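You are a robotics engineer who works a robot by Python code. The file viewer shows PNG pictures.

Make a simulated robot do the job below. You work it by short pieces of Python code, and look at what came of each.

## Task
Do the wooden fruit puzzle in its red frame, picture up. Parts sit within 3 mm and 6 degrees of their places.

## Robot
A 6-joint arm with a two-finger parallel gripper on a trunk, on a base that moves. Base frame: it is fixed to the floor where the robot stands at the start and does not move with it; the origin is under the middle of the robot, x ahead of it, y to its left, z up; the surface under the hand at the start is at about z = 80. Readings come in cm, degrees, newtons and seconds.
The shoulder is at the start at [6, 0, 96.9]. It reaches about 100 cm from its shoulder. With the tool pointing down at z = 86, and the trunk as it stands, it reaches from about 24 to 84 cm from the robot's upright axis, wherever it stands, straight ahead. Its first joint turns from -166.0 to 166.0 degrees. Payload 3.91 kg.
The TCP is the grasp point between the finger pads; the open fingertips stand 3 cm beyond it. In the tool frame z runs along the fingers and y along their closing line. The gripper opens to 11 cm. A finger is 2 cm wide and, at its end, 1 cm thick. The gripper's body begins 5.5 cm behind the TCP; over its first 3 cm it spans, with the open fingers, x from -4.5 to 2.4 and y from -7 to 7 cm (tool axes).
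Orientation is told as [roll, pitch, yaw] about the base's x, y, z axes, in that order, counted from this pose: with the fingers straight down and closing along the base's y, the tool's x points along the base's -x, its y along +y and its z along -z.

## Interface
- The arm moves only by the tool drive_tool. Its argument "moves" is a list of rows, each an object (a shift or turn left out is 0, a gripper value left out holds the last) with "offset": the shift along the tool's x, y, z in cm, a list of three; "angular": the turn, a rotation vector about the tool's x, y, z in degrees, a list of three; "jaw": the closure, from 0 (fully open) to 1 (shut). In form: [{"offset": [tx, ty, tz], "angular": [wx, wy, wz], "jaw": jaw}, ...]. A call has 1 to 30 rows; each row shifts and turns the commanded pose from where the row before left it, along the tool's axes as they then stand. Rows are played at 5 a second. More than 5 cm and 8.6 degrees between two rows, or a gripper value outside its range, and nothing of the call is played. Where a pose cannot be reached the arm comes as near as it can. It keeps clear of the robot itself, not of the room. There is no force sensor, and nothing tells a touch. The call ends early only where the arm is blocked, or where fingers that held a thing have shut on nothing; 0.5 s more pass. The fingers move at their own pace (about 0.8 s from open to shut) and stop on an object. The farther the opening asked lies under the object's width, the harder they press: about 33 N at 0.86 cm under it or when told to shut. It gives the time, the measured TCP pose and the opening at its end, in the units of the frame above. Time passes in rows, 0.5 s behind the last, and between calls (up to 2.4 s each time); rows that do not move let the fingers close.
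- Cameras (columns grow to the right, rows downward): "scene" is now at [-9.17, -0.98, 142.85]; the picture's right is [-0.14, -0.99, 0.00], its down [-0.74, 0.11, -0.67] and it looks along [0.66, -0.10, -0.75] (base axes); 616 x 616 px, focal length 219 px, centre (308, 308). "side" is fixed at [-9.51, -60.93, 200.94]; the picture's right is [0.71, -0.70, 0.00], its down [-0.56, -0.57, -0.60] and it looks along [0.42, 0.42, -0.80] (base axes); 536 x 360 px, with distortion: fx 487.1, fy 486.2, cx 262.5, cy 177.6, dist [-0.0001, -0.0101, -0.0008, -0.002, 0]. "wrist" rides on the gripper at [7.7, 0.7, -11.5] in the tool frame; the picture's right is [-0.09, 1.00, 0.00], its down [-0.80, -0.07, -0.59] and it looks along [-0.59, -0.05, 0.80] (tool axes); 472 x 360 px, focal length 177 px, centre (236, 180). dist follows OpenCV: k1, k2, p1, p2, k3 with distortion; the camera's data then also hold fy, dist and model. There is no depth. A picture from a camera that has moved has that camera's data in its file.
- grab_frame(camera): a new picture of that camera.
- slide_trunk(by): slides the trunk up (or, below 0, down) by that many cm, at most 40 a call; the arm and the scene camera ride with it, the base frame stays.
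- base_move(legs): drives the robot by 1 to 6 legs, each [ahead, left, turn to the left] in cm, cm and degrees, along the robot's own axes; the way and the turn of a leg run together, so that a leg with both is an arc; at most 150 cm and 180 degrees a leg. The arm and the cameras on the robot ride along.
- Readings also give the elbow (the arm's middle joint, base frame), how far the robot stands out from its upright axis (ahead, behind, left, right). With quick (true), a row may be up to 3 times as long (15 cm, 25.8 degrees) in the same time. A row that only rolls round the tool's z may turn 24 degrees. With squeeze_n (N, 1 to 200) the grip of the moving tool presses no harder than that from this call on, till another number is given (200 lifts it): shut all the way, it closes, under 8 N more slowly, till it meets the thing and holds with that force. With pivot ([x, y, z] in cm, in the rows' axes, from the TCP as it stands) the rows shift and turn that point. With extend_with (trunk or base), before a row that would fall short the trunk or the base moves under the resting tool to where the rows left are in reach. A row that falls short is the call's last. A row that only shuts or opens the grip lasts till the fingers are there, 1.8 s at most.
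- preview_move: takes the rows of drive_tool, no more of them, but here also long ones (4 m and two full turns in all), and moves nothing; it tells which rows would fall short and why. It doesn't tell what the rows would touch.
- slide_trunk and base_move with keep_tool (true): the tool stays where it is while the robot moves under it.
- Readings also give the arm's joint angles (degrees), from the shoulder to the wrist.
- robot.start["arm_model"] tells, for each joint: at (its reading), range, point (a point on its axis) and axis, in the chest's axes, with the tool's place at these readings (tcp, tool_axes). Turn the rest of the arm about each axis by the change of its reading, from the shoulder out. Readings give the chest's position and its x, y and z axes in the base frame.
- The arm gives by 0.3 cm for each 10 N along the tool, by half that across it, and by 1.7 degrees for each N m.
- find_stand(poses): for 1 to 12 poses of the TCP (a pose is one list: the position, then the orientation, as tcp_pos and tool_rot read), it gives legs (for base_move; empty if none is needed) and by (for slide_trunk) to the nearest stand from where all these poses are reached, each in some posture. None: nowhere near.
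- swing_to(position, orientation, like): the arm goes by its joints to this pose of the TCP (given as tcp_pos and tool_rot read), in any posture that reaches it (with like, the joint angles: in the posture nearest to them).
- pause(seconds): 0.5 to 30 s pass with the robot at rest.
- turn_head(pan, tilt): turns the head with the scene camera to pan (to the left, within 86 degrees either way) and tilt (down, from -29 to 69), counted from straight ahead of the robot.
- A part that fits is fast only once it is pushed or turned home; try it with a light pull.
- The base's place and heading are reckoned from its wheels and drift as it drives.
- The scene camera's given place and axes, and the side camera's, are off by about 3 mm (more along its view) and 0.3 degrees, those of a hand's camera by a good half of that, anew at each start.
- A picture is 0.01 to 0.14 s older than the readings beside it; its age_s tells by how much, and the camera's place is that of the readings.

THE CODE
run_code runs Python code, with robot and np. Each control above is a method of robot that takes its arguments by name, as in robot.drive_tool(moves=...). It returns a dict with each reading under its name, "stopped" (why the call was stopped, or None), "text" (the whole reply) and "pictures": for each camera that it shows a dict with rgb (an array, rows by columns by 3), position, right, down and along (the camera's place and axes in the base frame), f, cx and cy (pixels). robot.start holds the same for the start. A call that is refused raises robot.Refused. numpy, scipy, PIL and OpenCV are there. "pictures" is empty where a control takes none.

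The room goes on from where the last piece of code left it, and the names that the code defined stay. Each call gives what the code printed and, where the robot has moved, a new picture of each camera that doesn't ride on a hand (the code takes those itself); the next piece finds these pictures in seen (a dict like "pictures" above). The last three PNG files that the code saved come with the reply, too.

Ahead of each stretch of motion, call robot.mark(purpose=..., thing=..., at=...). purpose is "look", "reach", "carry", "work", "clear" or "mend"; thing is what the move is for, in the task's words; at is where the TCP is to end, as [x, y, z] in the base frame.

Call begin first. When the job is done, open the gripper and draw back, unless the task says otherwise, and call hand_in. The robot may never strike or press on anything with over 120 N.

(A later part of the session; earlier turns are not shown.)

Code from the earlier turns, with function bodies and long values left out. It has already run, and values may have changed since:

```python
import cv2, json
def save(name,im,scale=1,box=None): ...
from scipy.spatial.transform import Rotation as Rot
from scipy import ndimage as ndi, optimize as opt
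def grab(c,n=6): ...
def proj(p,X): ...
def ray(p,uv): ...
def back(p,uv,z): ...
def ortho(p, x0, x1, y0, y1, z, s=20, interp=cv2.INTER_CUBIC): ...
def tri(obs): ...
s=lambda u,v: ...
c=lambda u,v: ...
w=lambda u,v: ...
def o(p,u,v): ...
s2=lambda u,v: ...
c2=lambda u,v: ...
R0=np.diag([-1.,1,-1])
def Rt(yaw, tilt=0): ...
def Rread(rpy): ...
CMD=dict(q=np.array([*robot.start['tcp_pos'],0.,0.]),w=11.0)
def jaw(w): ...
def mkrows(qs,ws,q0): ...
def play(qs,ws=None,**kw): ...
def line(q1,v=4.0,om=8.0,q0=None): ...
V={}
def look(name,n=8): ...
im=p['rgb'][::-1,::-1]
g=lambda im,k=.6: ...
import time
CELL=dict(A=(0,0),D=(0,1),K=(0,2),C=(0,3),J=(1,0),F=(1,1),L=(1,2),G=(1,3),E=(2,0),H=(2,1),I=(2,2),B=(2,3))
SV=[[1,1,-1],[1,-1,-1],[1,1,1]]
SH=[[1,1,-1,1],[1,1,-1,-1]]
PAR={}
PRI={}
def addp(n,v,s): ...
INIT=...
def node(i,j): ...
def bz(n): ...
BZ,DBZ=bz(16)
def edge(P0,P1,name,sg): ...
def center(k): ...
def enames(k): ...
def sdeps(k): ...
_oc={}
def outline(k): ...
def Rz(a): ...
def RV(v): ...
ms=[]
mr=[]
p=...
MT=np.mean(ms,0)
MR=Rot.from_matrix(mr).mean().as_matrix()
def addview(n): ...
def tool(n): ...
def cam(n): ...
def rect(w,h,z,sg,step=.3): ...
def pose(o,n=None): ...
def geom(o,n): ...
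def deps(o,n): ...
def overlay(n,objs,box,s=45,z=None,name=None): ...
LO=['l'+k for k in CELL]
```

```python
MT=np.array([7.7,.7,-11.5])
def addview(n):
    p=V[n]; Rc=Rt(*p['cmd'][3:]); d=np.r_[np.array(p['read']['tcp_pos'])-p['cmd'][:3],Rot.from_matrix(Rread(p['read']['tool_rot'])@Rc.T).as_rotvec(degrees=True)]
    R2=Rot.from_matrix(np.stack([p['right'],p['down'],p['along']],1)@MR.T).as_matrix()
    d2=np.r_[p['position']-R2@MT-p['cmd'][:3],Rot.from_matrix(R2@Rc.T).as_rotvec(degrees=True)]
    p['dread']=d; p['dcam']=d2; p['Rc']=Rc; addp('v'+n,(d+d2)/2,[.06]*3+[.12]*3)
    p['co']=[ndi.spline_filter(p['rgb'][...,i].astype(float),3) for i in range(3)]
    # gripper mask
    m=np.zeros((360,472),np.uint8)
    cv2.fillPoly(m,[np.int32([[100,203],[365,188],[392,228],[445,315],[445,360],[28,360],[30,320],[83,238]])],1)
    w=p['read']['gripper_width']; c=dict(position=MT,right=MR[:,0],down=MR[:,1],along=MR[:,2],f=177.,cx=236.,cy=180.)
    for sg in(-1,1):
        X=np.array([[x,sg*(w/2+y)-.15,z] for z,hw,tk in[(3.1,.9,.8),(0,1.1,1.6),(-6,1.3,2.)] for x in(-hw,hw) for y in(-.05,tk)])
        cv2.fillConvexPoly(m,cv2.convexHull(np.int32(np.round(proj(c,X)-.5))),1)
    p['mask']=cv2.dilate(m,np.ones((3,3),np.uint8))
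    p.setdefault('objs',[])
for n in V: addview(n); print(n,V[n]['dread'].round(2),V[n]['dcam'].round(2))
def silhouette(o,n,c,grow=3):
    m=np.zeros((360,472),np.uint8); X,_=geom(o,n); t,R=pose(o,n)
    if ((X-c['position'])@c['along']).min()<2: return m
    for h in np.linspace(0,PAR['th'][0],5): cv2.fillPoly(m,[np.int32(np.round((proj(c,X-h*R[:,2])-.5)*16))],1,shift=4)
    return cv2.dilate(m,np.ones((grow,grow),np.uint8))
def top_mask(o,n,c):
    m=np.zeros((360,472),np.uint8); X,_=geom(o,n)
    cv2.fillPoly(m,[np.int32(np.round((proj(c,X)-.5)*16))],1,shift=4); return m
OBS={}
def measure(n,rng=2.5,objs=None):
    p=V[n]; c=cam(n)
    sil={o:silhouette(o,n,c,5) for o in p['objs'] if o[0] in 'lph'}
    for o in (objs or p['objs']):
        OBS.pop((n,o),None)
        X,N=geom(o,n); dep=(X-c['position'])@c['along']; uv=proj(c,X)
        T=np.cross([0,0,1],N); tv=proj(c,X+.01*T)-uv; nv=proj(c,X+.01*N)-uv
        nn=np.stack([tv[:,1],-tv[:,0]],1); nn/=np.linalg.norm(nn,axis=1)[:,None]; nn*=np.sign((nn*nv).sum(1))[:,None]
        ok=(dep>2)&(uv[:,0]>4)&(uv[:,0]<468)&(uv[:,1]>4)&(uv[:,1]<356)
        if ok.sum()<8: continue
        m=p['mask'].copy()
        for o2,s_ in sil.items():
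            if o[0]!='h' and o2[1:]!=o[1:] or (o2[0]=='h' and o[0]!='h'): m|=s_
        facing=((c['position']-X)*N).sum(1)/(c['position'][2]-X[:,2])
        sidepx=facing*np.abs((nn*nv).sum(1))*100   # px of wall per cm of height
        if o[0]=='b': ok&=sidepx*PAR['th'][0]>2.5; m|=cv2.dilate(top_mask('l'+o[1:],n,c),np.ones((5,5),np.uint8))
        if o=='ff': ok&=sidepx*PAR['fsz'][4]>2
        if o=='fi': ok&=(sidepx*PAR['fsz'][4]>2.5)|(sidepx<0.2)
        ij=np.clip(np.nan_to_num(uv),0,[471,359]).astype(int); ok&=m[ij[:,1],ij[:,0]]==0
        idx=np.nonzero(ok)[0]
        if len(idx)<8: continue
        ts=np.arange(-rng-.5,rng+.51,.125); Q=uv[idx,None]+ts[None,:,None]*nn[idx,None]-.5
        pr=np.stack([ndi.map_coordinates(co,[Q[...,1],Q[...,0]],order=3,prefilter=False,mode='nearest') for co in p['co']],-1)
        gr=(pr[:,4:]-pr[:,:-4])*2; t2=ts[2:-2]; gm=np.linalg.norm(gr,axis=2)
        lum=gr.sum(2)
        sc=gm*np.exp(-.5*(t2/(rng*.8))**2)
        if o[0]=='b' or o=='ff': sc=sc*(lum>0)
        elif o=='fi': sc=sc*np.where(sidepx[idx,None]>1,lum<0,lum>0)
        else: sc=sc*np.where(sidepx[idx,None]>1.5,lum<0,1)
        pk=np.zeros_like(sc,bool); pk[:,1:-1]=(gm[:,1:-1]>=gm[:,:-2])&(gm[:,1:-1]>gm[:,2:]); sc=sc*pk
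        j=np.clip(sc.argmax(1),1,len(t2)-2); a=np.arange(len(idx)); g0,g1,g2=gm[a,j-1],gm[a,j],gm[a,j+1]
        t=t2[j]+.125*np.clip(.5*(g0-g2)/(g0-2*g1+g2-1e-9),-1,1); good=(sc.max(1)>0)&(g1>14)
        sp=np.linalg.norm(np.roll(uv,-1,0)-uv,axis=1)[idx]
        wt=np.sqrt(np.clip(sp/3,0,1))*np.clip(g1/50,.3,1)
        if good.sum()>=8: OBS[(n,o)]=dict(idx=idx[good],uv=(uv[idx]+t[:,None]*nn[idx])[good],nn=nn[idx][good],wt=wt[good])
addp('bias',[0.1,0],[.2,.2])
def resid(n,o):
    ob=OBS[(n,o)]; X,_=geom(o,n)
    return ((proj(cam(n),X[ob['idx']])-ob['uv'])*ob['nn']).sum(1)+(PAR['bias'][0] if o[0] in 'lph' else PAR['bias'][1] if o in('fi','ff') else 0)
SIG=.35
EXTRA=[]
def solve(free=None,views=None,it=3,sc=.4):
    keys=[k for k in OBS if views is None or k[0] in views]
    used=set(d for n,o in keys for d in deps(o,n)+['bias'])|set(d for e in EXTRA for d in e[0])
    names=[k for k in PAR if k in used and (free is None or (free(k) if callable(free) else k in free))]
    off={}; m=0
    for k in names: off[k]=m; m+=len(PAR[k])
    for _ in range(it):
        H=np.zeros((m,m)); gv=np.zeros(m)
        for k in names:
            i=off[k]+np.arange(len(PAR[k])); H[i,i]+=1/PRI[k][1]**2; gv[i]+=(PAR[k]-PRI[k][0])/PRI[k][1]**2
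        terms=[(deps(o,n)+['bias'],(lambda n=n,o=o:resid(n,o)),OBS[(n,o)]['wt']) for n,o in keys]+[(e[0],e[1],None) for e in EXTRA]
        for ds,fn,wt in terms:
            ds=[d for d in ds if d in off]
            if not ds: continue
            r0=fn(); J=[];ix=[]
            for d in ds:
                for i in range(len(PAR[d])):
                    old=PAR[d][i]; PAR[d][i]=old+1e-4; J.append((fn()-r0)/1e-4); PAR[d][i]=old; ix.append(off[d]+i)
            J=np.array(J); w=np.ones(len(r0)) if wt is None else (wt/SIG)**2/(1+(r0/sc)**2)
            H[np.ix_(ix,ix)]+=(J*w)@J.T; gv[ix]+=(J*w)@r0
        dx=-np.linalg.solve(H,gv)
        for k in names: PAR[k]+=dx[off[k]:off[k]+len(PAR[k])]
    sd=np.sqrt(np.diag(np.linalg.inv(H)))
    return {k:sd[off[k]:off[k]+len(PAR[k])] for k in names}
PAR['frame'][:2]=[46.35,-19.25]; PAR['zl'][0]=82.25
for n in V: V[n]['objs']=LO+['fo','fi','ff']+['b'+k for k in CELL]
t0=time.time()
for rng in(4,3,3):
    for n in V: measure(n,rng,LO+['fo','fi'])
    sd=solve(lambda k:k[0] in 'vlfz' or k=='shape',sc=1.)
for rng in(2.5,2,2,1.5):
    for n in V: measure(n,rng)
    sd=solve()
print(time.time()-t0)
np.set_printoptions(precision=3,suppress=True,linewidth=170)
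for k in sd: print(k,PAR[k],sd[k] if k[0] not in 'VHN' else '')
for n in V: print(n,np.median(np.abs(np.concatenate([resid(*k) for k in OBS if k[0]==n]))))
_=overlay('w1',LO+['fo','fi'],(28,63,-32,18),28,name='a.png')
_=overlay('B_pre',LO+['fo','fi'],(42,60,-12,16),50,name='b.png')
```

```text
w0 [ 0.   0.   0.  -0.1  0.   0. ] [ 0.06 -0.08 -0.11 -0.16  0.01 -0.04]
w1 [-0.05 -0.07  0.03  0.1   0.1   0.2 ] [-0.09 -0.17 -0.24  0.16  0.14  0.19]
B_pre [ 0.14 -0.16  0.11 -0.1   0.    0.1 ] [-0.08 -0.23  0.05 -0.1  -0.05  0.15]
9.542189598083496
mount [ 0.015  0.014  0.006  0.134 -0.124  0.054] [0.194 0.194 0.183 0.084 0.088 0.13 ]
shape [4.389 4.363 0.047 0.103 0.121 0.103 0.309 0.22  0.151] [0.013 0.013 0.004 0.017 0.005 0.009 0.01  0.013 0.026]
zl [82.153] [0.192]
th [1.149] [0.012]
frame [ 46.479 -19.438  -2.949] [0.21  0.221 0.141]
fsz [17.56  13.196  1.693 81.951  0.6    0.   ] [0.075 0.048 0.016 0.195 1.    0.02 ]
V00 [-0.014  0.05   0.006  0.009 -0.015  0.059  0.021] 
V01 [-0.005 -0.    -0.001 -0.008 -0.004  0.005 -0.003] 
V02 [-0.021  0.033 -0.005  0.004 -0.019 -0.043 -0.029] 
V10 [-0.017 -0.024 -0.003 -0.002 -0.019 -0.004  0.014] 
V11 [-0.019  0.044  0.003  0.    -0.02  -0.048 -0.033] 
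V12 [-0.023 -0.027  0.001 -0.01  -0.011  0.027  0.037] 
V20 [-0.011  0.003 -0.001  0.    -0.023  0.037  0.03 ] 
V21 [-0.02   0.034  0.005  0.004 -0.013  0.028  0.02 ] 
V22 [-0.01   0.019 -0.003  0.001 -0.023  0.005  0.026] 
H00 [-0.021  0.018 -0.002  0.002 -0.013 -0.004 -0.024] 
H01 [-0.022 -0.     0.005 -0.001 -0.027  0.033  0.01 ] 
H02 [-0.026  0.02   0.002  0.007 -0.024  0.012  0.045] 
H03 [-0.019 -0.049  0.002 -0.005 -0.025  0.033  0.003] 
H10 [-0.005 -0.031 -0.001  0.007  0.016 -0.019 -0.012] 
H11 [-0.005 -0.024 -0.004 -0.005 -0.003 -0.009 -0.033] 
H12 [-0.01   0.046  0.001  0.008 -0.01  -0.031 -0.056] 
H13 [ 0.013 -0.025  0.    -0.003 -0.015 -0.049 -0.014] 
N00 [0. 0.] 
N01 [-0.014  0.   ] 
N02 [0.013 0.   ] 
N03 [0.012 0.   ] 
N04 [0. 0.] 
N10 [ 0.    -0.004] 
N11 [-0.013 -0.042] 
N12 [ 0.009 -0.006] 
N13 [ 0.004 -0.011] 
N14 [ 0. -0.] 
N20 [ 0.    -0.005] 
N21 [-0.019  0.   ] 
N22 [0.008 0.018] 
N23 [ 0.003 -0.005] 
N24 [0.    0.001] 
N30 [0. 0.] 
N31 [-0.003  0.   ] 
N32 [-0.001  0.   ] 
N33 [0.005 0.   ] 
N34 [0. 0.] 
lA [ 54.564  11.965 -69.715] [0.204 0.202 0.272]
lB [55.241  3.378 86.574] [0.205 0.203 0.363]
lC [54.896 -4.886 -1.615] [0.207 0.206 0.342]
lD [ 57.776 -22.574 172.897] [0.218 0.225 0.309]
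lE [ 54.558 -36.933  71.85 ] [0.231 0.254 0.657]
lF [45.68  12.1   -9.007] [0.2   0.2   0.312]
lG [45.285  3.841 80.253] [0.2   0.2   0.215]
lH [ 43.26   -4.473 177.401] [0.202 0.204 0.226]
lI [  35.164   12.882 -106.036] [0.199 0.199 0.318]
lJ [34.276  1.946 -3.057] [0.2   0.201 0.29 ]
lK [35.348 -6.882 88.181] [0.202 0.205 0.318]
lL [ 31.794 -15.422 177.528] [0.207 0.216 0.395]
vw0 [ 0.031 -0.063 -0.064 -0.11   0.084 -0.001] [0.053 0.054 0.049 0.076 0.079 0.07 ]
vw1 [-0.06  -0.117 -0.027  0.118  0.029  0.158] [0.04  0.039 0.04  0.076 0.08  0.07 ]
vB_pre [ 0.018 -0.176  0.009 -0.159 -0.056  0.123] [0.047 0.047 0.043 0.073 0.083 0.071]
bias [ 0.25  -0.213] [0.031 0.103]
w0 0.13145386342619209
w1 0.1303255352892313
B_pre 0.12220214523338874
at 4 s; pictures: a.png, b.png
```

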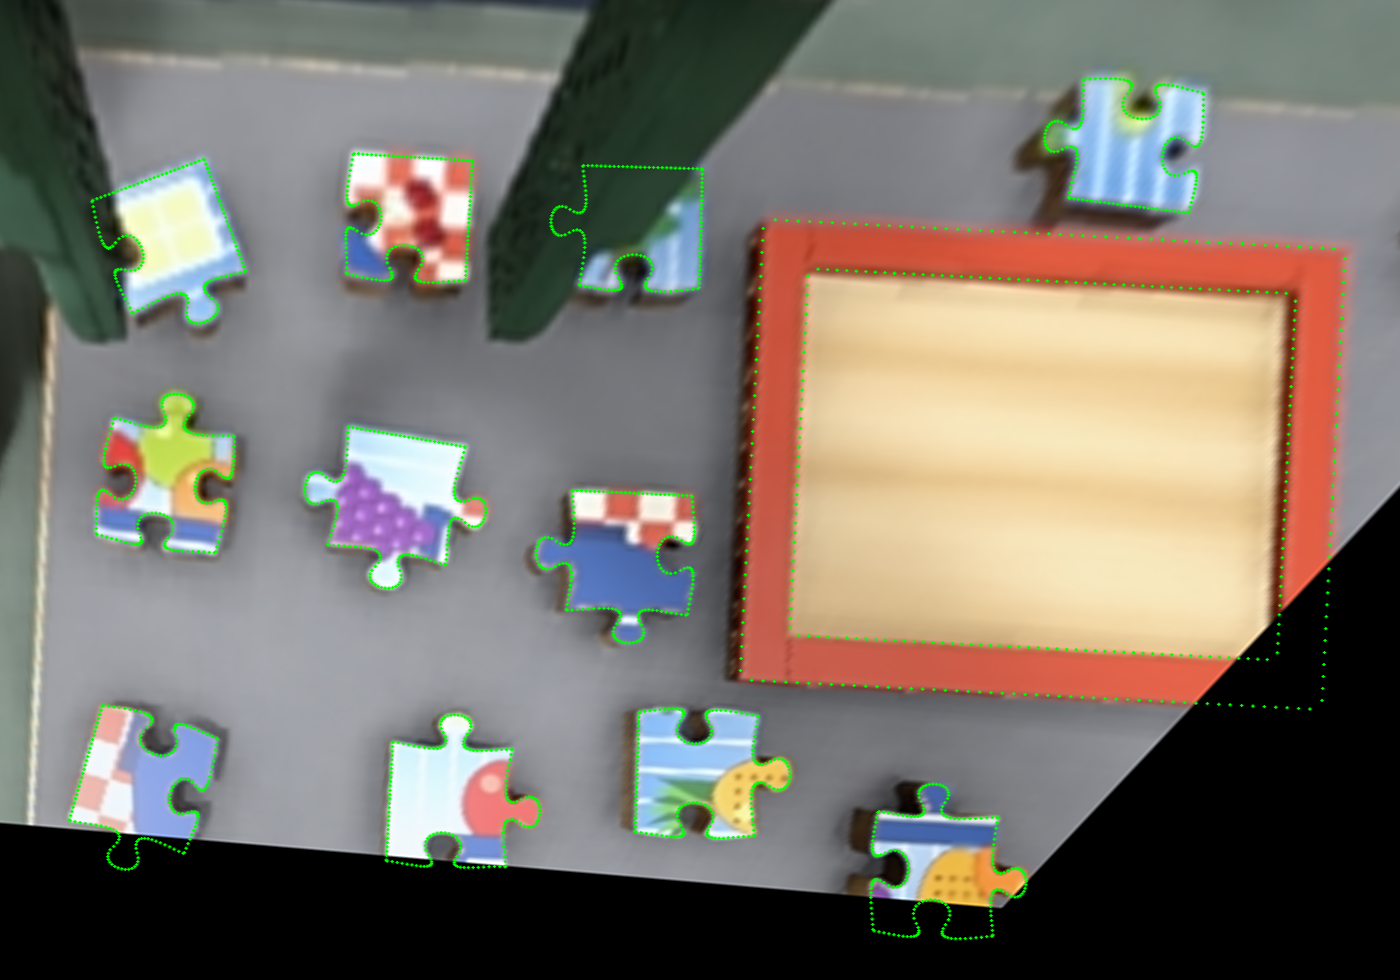

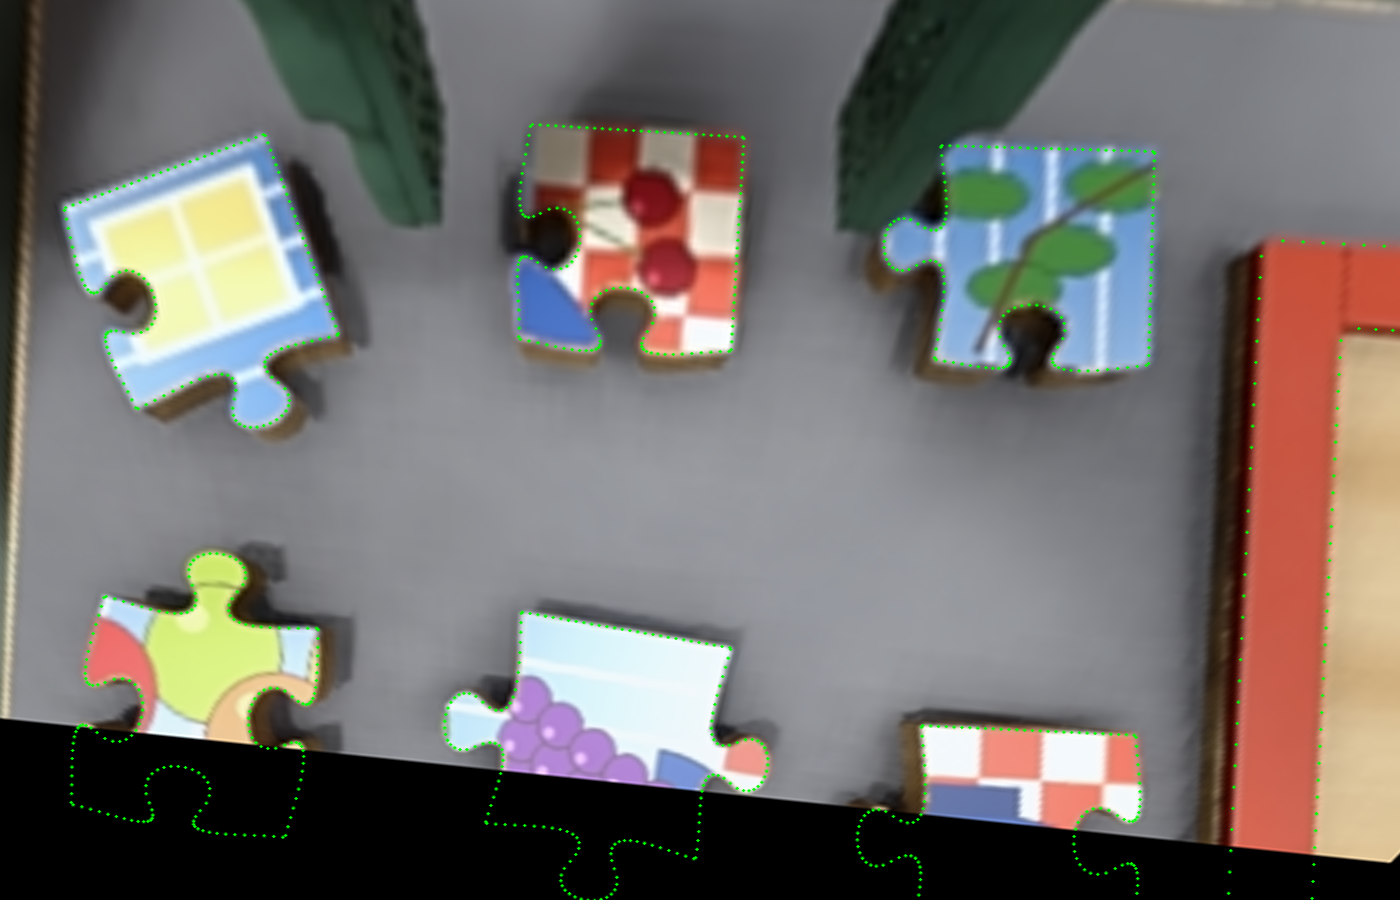

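```python
def tcam(n):
    m=PAR['mount']; Rc=R0@RV(m[3:])@MR
    return dict(position=R0@(MT+m[:3]),right=Rc[:,0],down=Rc[:,1],along=Rc[:,2],f=177.,cx=236.,cy=180.,rgb=V[n]['rgb'])
rows=[]
for n in['w0','w1','B_pre']:
    w_=V[n]['read']['gripper_width']; row=[]
    for sg in(1,-1):
        y=sg*w_/2; im=ortho(tcam(n),-1.5,2,y-2.5,y+2.5,-3,100); im=np.ascontiguousarray(g(im).astype(np.uint8))
        cv2.line(im,(250,0),(250,349),(255,0,0),1)
        for x in(-1,0,1): cv2.line(im,(0,int((2-x)*100)),(499,int((2-x)*100)),(255,255,0),1)
        row.append(im)
    rows.append(np.hstack(row))
save('a.png',np.vstack(rows))
# rim depth
for n in['w0','w1']:
    c_=cam(n); w_,h_,rw,z,rh,_=PAR['fsz']; q=PAR['frame']
    zs=np.arange(-1,0.6,.05); xs=np.linspace(0,6,40) if n=='w1' else np.linspace(4.5,6,20)
    X=np.array([[Rz(q[2])@[x,-w_/2,z+dz]+np.r_[q[:2],0] for x in xs] for dz in zs]); uv=proj(c_,X)-.5
    print(n); print(np.c_[zs,np.stack([ndi.map_coordinates(V[n]['rgb'][...,i],[uv[...,1],uv[...,0]],order=3).mean(1) for i in range(3)],1).round()][::2])
```

```text
w0
[[ -1.  210.  184.  140. ]
 [ -0.9 210.  184.  140. ]
 [ -0.8 210.  184.  141. ]
 [ -0.7 213.  187.  145. ]
 [ -0.6 216.  189.  149. ]
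 [ -0.5 213.  185.  146. ]
 [ -0.4 196.  164.  128. ]
 [ -0.3 165.  126.   93. ]
 [ -0.2 130.   81.   52. ]
 [ -0.1 112.   50.   24. ]
 [  0.  120.   45.   21. ]
 [  0.1 148.   59.   36. ]
 [  0.2 174.   74.   51. ]
 [  0.3 188.   79.   55. ]
 [  0.4 193.   77.   54. ]
 [  0.5 174.   68.   47. ]]
w1
[[ -1.  233.  206.  157. ]
 [ -0.9 230.  203.  155. ]
 [ -0.8 229.  202.  154. ]
 [ -0.7 229.  202.  155. ]
 [ -0.6 232.  205.  159. ]
 [ -0.5 231.  202.  159. ]
 [ -0.4 212.  179.  140. ]
 [ -0.3 170.  129.   96. ]
 [ -0.2 123.   71.   42. ]
 [ -0.1 107.   39.   14. ]
 [  0.  138.   52.   29. ]
 [  0.1 186.   84.   61. ]
 [  0.2 216.  101.   77. ]
 [  0.3 225.  101.   75. ]
 [  0.4 225.   96.   70. ]
 [  0.5 225.   94.   66. ]]
at 4 s; pictures: a.png
```

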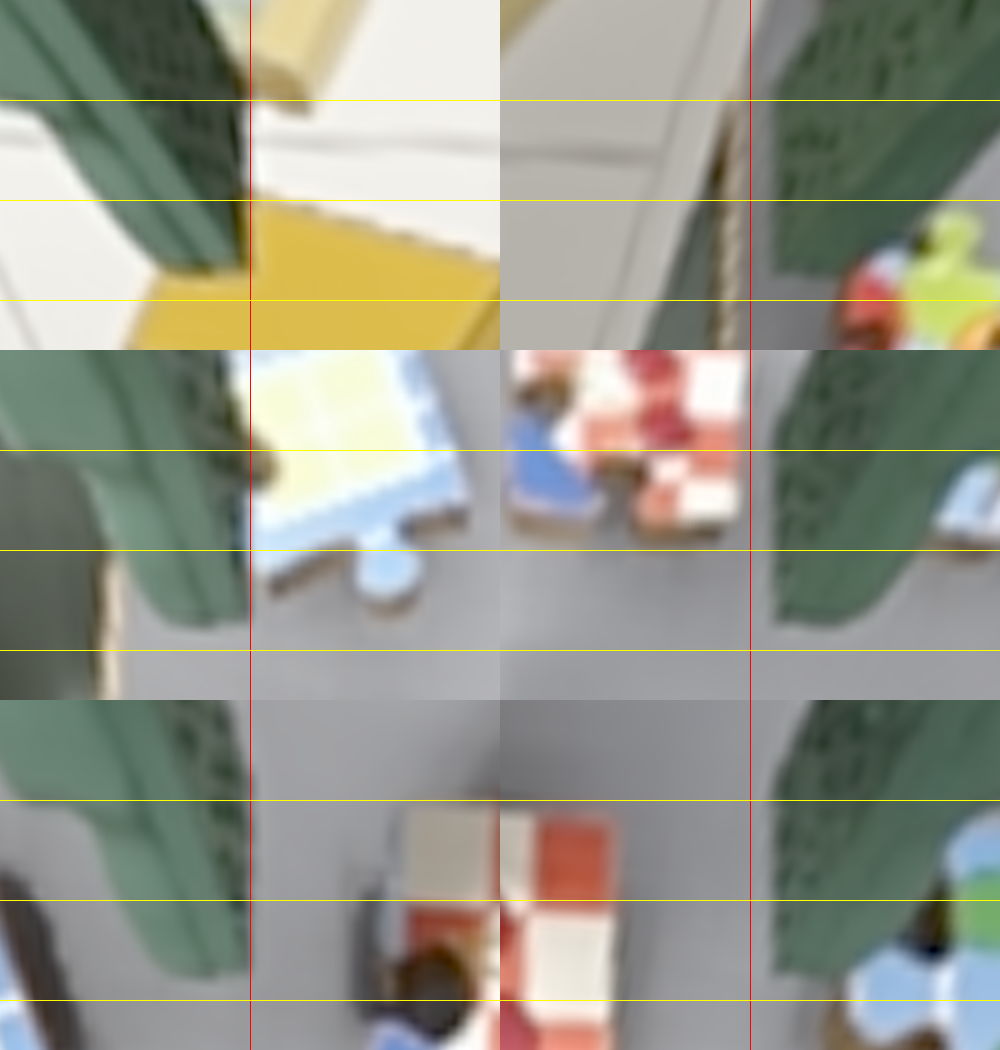

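```python
PRI['mount']=(np.array([.2,.12,0,0,0,0]),np.array([.1,.05,.03,.2,.2,.2]))
sd=solve()
def gripgeo(k,g_):
    Pn,N,side=outline(k); Q=Pn@Rz(-g_).T; cs=[]
    for s_ in range(4):
        q=Q[side==s_]
        if abs(q[:,1].mean())>1 and len(q)==48: cs.append((q[16:32,0].mean(),3. if abs(q[24,1])<2 else 1.))
    x=sum(a*b for a,b in cs)/sum(b for a,b in cs)
    y=Q[abs(Q[:,0]-x)<1,1]
    return np.array([x,(y.max()+y.min())/2,0]),y.max()-y.min()
DEPTH=.58
def wrap(a,ref): return a-360*round((a-ref)/360)
def pickpose(k,g_,ref=None,depth=None,tilt=0):
    t,R=pose('l'+k); yaw=wrap(PAR['l'+k][2]+g_,CMD['q'][3] if ref is None else ref); o_,w_=gripgeo(k,g_)
    tip=t+Rz(yaw)@o_-[0,0,DEPTH if depth is None else depth]
    return np.r_[tip-3*Rt(yaw,tilt)[:,2],yaw,tilt],w_
def tocmd(q,n):
    d=PAR['v'+n]; q=np.array(q,float); q[:3]-=d[:3]; q[3]-=d[5]; return q
def cellpose(k):
    q=PAR['frame']; u,v=center(k); return np.r_[q[:2]+(Rz(q[2])@[v,-u,0])[:2],q[2]]
def placenom(k,g_,ref,h=1.6,tilt=0):
    c_=cellpose(k); yaw=wrap(c_[2]+g_,ref); o_,w_=gripgeo(k,g_)
    tip=np.r_[c_[:2],PAR['zp'][0]-DEPTH+h]+Rz(yaw)@o_
    return np.r_[tip-3*Rt(yaw,tilt)[:,2],yaw,tilt]
def arc(q1,zc=None,up=1.6,v=4.2,om=8.2):
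    q0=CMD['q'].copy(); q0[2]+=up; q1=np.array(q1,float)
    qs=line(q1,v,om,q0); n=len(qs)
    zc=max(q0[2],q1[2])+1.5 if zc is None else zc
    for i,q in enumerate(qs[:-1]):
        q[2]+=(zc-q[2])*np.sin(np.pi*(i+1)/n)**.6
    return [q0]+qs
PAR['zp'][0]=PAR['fsz'][3]-.38+PAR['th'][0]; PRI['zp']=(PAR['zp'].copy(),np.array([.3])); PAR['fsz'][4]=.38; PRI['fsz'][0][4]=.38
print(PAR['mount'],PAR['zl'],PAR['zp'],PAR['fsz'])
q,w_=pickpose('B',-90); q=tocmd(q,'B_pre'); print(q,w_)
def down(q,fr=((.8,.35),(1,.8),(1,1))):
    q0=CMD['q']; out=[]
    for a,b in fr:
        x=q0+(q-q0)*a; x[2]=q0[2]+(q[2]-q0[2])*b; out.append(x)
    return out
robot.mark(purpose='reach',thing='cherry corner piece of the fruit puzzle',at=q[:3].round(2).tolist())
r=play(down(q)+[q],[None]*3+[0.],squeeze_n=14)
p=look('B_grip'); addview('B_grip')
save('a.png',g(p['rgb'][::-1,::-1],.8),6,(130,150,350,290))
```

```text
[ 0.201  0.12   0.     0.134 -0.125  0.051] [82.158] [82.725] [17.561 13.197  1.693 81.956  0.38   0.   ]
[54.944  3.738 84.569 -3.525  0.   ] 4.406201925224252
t 6.8 n 4 cmd [54.94  3.74 84.57 -3.53  0.  ] read [54.94, 3.61, 84.56] [0.2, 0.0, -3.3] w 4.43 stopped None
at 7 s; pictures: scene, side, a.png
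```

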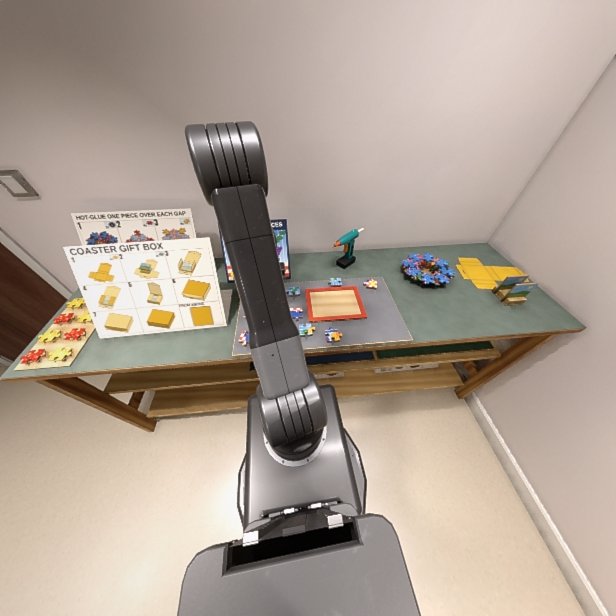

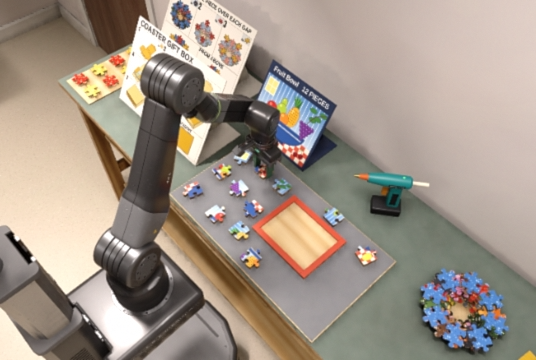

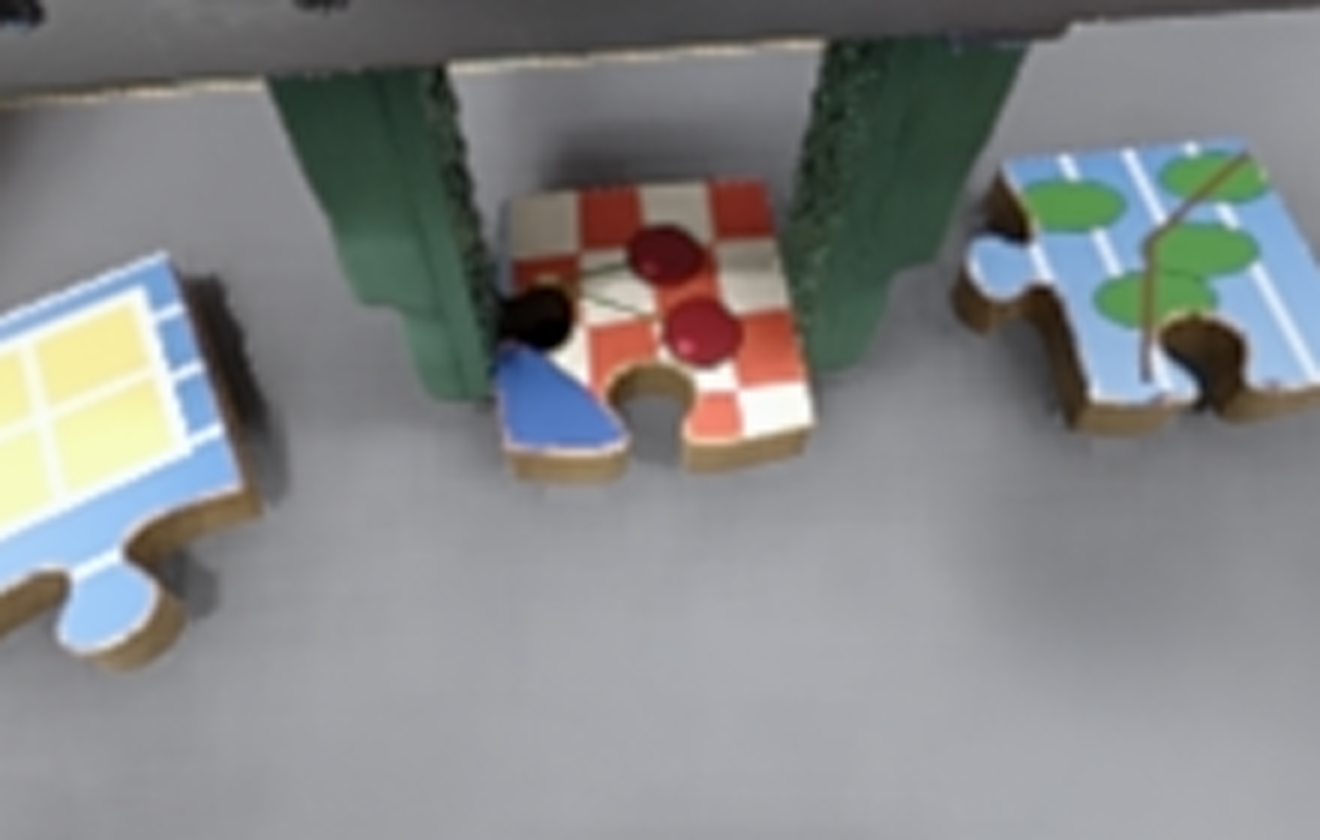

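```python
STATE={k:'l'+k for k in CELL}
def curobjs(): return [o for o in STATE.values()]+['b'+o[1:] for o in STATE.values() if o[0]=='l']+['fo','fi','ff']
def fitview(n,extra=()):
    V[n]['objs']=curobjs()
    for rng,sc in((4,1.),(3,.7),(2,.4),(1.5,.4)):
        measure(n,rng); sd=solve(['v'+n]+list(extra),[n],sc=sc)
    print(n,'d',PAR['v'+n],'sd',sd['v'+n],'read',V[n]['dread'].round(2),V[n]['dcam'].round(2))
    for e in extra: print(e,PAR[e],sd.get(e))
    print({o:(len(OBS[(m,o)]['idx']),round(float(np.median(np.abs(resid(m,o)))),2)) for m,o in OBS if m==n})
def held(k,n,suffix=''):
    t,R=tool(n); R=R@R0; tp,Rp=pose(STATE[k]); z0=tp[2]-PAR['zl'][0]; Rr=R.T@Rp; yaw=np.degrees(np.arctan2(Rp[1,0],Rp[0,0]))-V[n]['cmd'][3]
    rv=Rot.from_matrix(Rr@Rz(-yaw)).as_rotvec(degrees=True)
    o='h'+k+suffix; addp(o,np.r_[R.T@(tp-t),rv[:2],yaw],[.3,.3,.2,2,2,5]); STATE[k]=o
    def f():
        t,R=pose(o,n); return np.r_[(t[2]-PAR['zl'][0]-z0)/.02,np.degrees(R[:2,2])/.4]
    EXTRA.append(([o,'v'+n,'zl'],f))
    fitview(n,[o])
held('B','B_grip')
q=tocmd(placenom('B',-90,-90,1.3),'B_grip')
robot.mark(purpose='carry',thing='cherry corner piece of the fruit puzzle',at=(q[:3]-[0,0,1.3]).round(2).tolist())
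r=play(arc(q,88.5))
p=look('B_hov',12); addview('B_hov')
save('a.png',g(p['rgb'][::-1,::-1],.8),3)
_=overlay('B_hov',curobjs(),(36,58,-40,-12),45,z=PAR['fsz'][3],name='b.png')
```

```text
B_grip d [ 0.021 -0.16   0.109 -0.004  0.033  0.078] sd [0.003 0.003 0.005 0.017 0.033 0.01 ] read [-0.   -0.13 -0.01  0.2  -0.01  0.23] [ 0.1  -0.28  0.12  0.05  0.05  0.05]
hB [ 0.153 -0.077 -2.514  0.11  -0.133 90.275] [0.012 0.01  0.019 0.365 0.295 0.296]
{'lA': (152, 0.12), 'lD': (105, 0.17), 'lC': (133, 0.12), 'lF': (70, 0.15), 'lG': (76, 0.13), 'lH': (54, 0.12), 'hB': (109, 0.15), 'bA': (25, 0.1), 'bD': (46, 0.27), 'bC': (46, 0.18), 'bF': (12, 0.22), 'fo': (52, 0.07), 'fi': (23, 0.05)}
t 10.2 n 13 cmd [ 41.65 -25.43  86.34 -93.02   0.  ] read [41.64, -25.68, 86.3] [0.0, -0.2, -93.1] w 4.43 stopped None
at 10 s; pictures: scene, side, a.png, b.png
```

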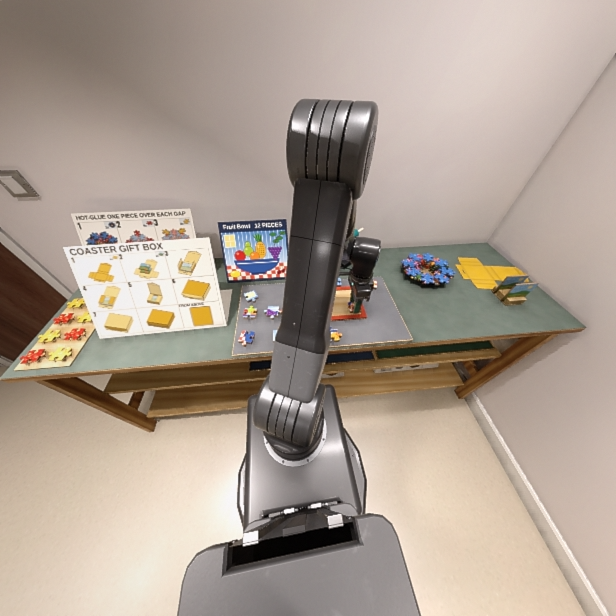

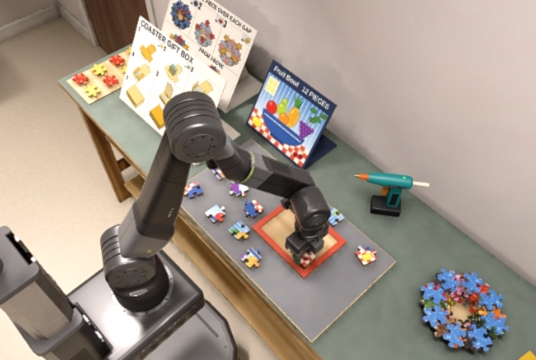

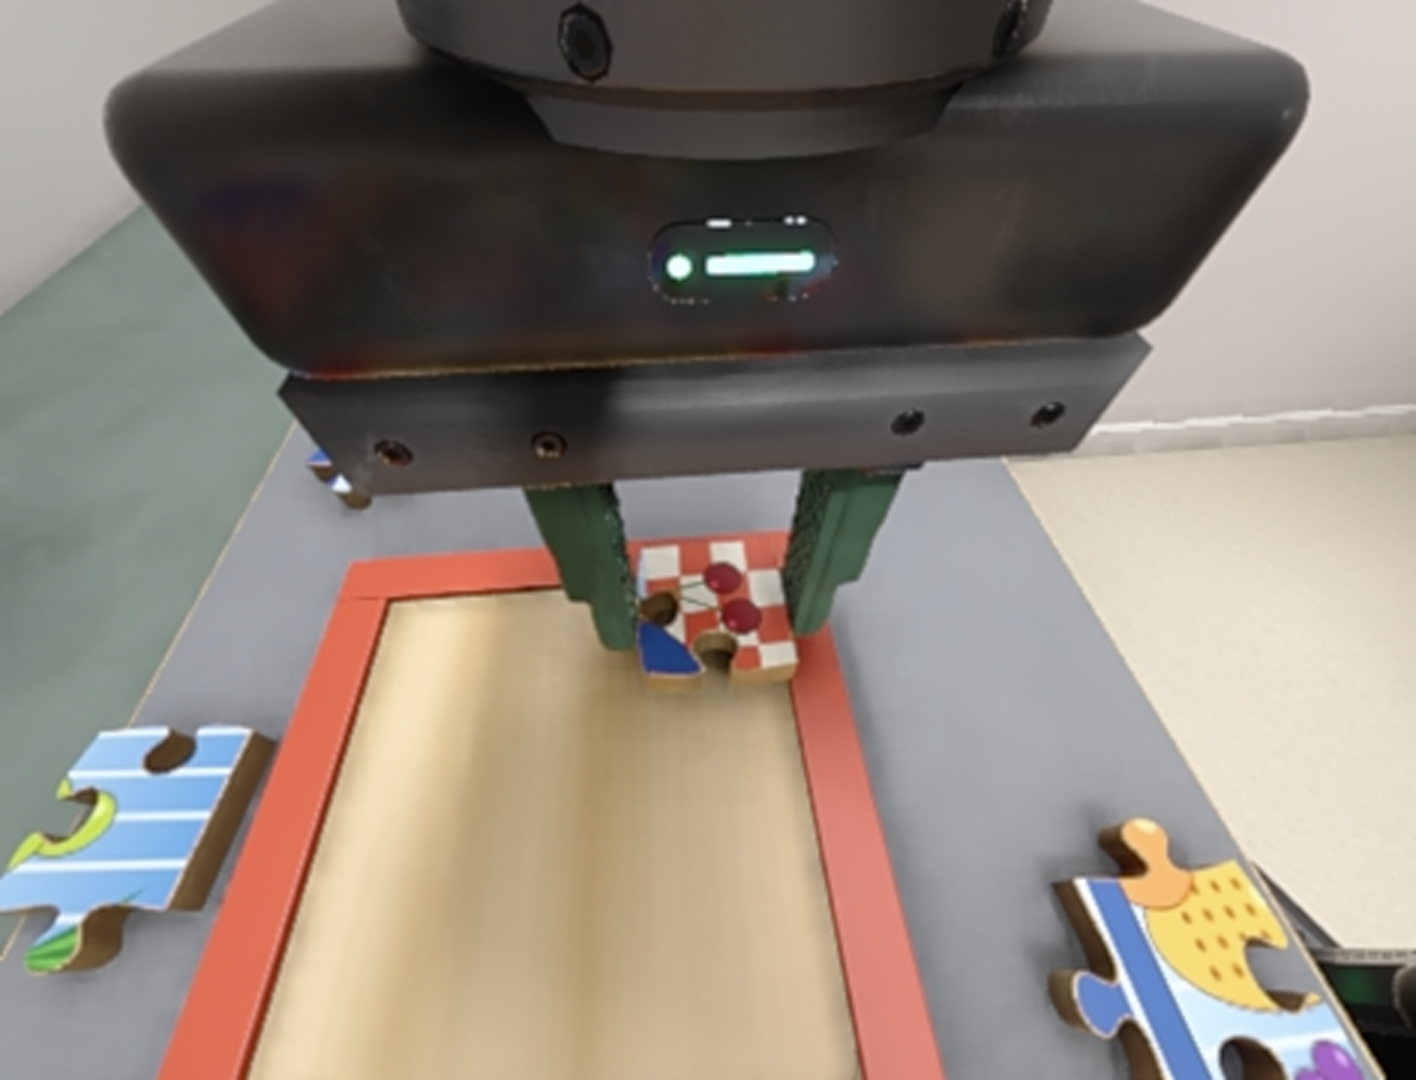

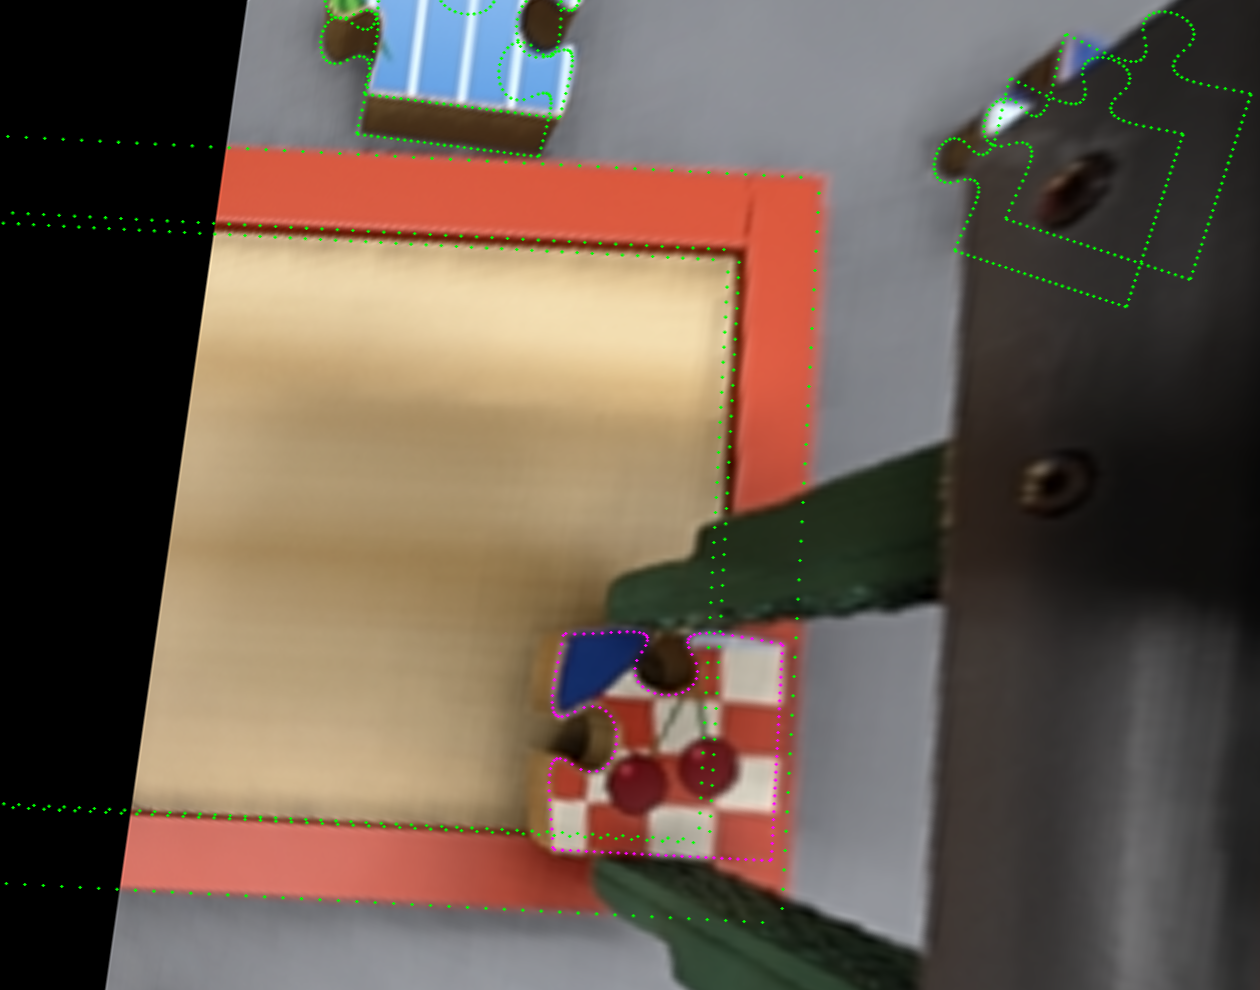

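```python
def full(k=2,show=True):
    for i in range(k):
        for n in V:
            if V[n].get('objs'): measure(n,1.5)
        sd=solve(it=2)
    if show:
        for k in ['mount','shape','zl','th','zp','frame','fsz','bias']:
            if k in sd: print(k,PAR[k],sd[k])
    return sd
EXTRA.append((['shape'],lambda:np.array([(PAR['shape'][0]-PAR['shape'][1])/.01])))
fitview('B_hov'); sd=full(3)
for n in V: print(n,PAR['v'+n],V[n]['dread'].round(2),V[n]['dcam'].round(2))
print(PAR['hB'])
def sides(n):
    for o in('fo','fi','ff'):
        if (n,o) in OBS:
            r_=resid(n,o); s_=np.digitize(OBS[(n,o)]['idx'],[50,100,138])
            print(n,o,{'TBLR'[i]:(int((s_==i).sum()),round(float(np.median(r_[s_==i])),2)) for i in set(s_)})
for n in V: sides(n)
def prof(n,side,lo,hi):
    c_=cam(n); w_,h_,rw,z,rh,_=PAR['fsz']; q=PAR['frame']; ds=np.arange(-.8,2.3,.02); ts=np.linspace(lo,hi,40)
    D,T=np.meshgrid(ds,ts,indexing='ij')
    X=np.stack({'T':(h_/2+D,T),'B':(-h_/2-D,T),'L':(T,w_/2+D),'R':(T,-w_/2-D)}[side]+(0*D+z,),-1)@Rz(q[2]).T+np.r_[q[:2],0]; uv=proj(c_,X)-.5
    return ds,np.stack([ndi.map_coordinates(V[n]['rgb'][...,i],[uv[...,1],uv[...,0]],order=3).mean(1) for i in range(3)],1)
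def plotp(lst,name):
    ims=[]
    for a in lst:
        ds,pr=prof(*a); im=np.full((270,620,3),255,np.uint8)
        for d in(0,PAR['fsz'][2]): cv2.line(im,(int((d+.8)*200),0),(int((d+.8)*200),269),(0,0,0),1)
        for i,col in enumerate([(255,0,0),(0,160,0),(0,0,255)]): cv2.polylines(im,[np.int32(np.c_[(ds+.8)*200,265-pr[:,i]])],False,col,1,cv2.LINE_AA)
        cv2.putText(im,str(a),(200,20),0,.5,(0,0,0)); ims.append(im)
    save(name,np.vstack([np.hstack(ims[i:i+2]) for i in range(0,len(ims),2)]))
plotp([('B_hov','T',-4,1),('B_hov','B',-3,2),('B_hov','R',2,6),('B_grip','L',1,6),('B_grip','T',2,8),('w1','B',0,8)],'a.png')
```

```text
B_hov d [-0.045 -0.129 -0.021 -0.046 -0.007 -0.156] sd [0.007 0.005 0.008 0.056 0.032 0.012] read [-0.01 -0.25 -0.04 -0.2   0.01 -0.08] [ 0.02 -0.16 -0.05 -0.1  -0.11 -0.16]
{'lD': (162, 0.25), 'lL': (149, 0.25), 'hB': (94, 0.22), 'bD': (36, 0.12), 'bL': (35, 0.25), 'fo': (71, 0.22), 'fi': (25, 0.16), 'ff': (33, 0.04)}
mount [ 0.203  0.117 -0.001  0.192 -0.101  0.034] [0.054 0.04  0.03  0.059 0.064 0.113]
shape [4.385 4.378 0.05  0.12  0.127 0.108 0.306 0.209 0.184] [0.009 0.009 0.003 0.011 0.004 0.008 0.01  0.01  0.017]
zl [82.118] [0.055]
th [1.157] [0.007]
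frame [ 46.315 -19.431  -2.909] [0.059 0.065 0.115]
fsz [17.616 13.193  1.704 81.915  0.356  0.   ] [0.047 0.034 0.011 0.058 0.011 0.02 ]
bias [ 0.284 -0.284] [0.025 0.08 ]
w0 [ 0.024 -0.052 -0.071 -0.073  0.086  0.005] [ 0.   0.   0.  -0.1  0.   0. ] [ 0.06 -0.08 -0.11 -0.16  0.01 -0.04]
w1 [-0.048 -0.126 -0.042  0.131  0.033  0.168] [-0.05 -0.07  0.03  0.1   0.1   0.2 ] [-0.09 -0.17 -0.24  0.16  0.14  0.19]
B_pre [ 0.032 -0.203 -0.01  -0.099 -0.057  0.148] [ 0.14 -0.16  0.11 -0.1   0.    0.1 ] [-0.08 -0.23  0.05 -0.1  -0.05  0.15]
B_grip [ 0.034 -0.183  0.085  0.048  0.025  0.102] [-0.   -0.13 -0.01  0.2  -0.01  0.23] [ 0.1  -0.28  0.12  0.05  0.05  0.05]
B_hov [-0.002 -0.208 -0.03  -0.144 -0.006 -0.114] [-0.01 -0.25 -0.04 -0.2   0.01 -0.08] [ 0.02 -0.16 -0.05 -0.1  -0.11 -0.16]
[ 0.163 -0.097 -2.532 -0.013 -0.096 90.141]
w0 fo {'T': (34, 0.0), 'B': (19, 0.1), 'L': (38, 0.04), 'R': (3, 0.2)}
w0 fi {'B': (22, 0.01), 'L': (38, 0.0)}
w1 fo {'T': (36, 0.07), 'B': (38, 0.0), 'L': (38, -0.03), 'R': (24, 0.15)}
w1 fi {'B': (45, 0.03), 'L': (38, -0.02)}
w1 ff {'R': (19, 0.08)}
B_pre fo {'T': (33, -0.05), 'L': (28, -0.04)}
B_pre fi {'L': (30, 0.0)}
B_grip fo {'T': (26, 0.03), 'L': (26, 0.04)}
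B_grip fi {'L': (23, 0.03)}
B_hov fo {'T': (27, -0.01), 'B': (25, -0.05), 'R': (22, -0.05)}
B_hov fi {'T': (19, 0.01)}
B_hov ff {'T': (33, -0.0)}
at 10 s; pictures: a.png
```

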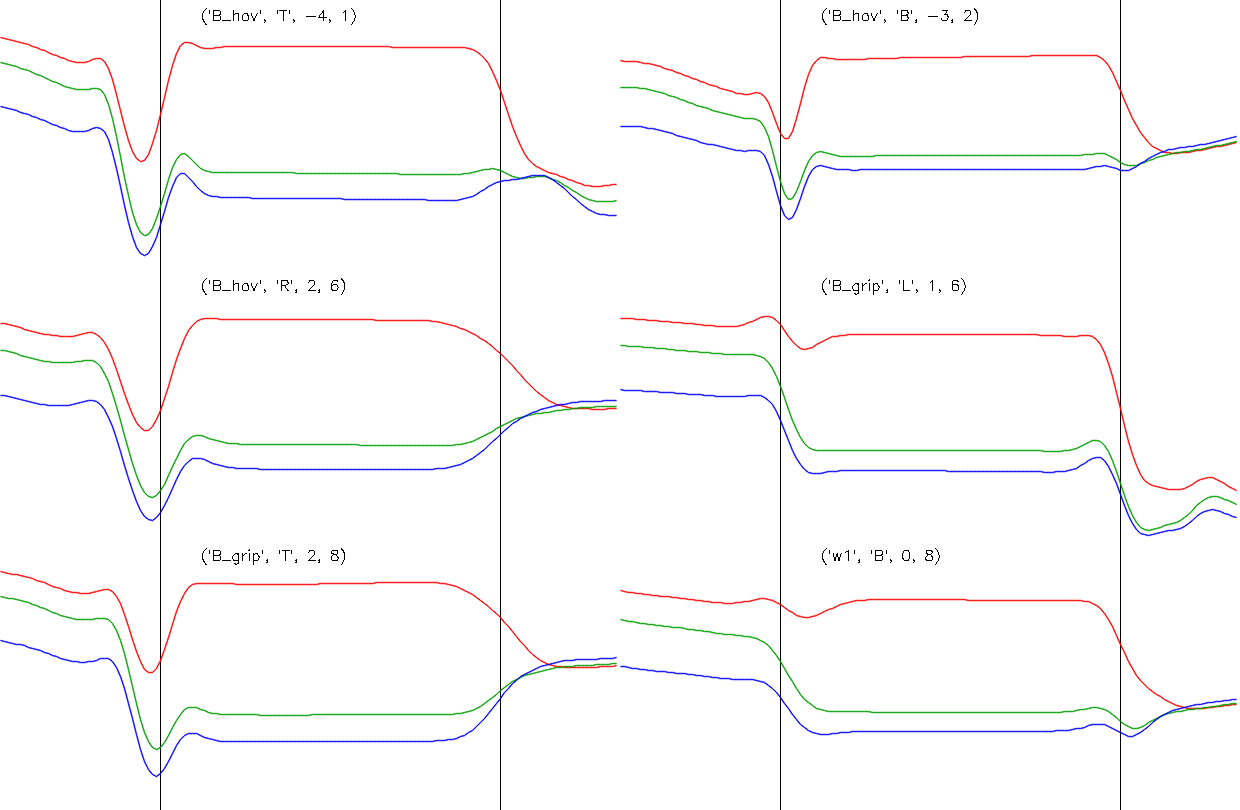

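```python
PITCH=4.395
def cellpose(k):
    q=PAR['frame']; r_,c_=CELL[k]; u,v=(c_-1.5)*PITCH,(1-r_)*PITCH; return np.r_[q[:2]+(Rz(q[2])@[v,-u,0])[:2],q[2]]
def err(k,n=None):
    t,R=pose(STATE[k],n); c_=cellpose(k); tb=t-R[:,2]*.8
    return np.r_[(Rz(c_[2]).T@np.r_[tb[:2]-c_[:2],0])[:2],t[2]-PAR['zp'][0],wrap(np.degrees(np.arctan2(R[1,0],R[0,0]))-c_[2],0),np.degrees(R[:2,2])]
def placecmd(k,n,off=(0,0,0),h=0.):
    e=err(k,n); q=CMD['q'].copy(); t,R=pose(STATE[k],n); tt,_=tool(n)
    da=off[2]-e[3]; q[3]+=da
    q[:3]+=Rz(PAR['frame'][2])@np.r_[np.array(off[:2])-e[:2],h-e[2]]+(t-tt)-Rz(da)@(t-tt)
    return q
PAR['zp'][0]=82.73
print(err('B','B_hov')); q=placecmd('B','B_hov',h=-.04); print(q)
FR=((1,.3),(1,.65),(1,.9),(1,1))
r=play(down(q,FR))
def shot(n,extra=()):
    p=look(n,10); addview(n); fitview(n,extra); save('a.png',g(p['rgb'][::-1,::-1],.8),4,(60,140,412,360)); return p
_=shot('B_set'); print(err('B','B_set'))
```

```text
[-0.043 -0.01   1.044 -0.088  0.012  0.239]
[ 41.698 -25.417  85.251 -92.936   0.   ]
t 11.2 n 4 cmd [ 41.7  -25.42  85.25 -92.94   0.  ] read [41.66, -25.55, 85.21] [0.0, -0.1, -93.1] w 4.43 stopped None
B_set d [ 0.033 -0.173 -0.018 -0.129  0.025 -0.178] sd [0.006 0.004 0.006 0.047 0.028 0.011] read [-0.04 -0.13 -0.04 -0.1   0.01 -0.16] [-0.07 -0.08 -0.   -0.08 -0.01 -0.32]
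{'lD': (134, 0.12), 'lL': (144, 0.16), 'hB': (106, 0.17), 'bD': (37, 0.11), 'bL': (33, 0.15), 'fo': (75, 0.13), 'fi': (28, 0.11), 'ff': (35, 0.08)}
[ 0.03   0.038 -0.027 -0.063  0.043  0.224]
at 11 s; pictures: scene, side, a.png
```

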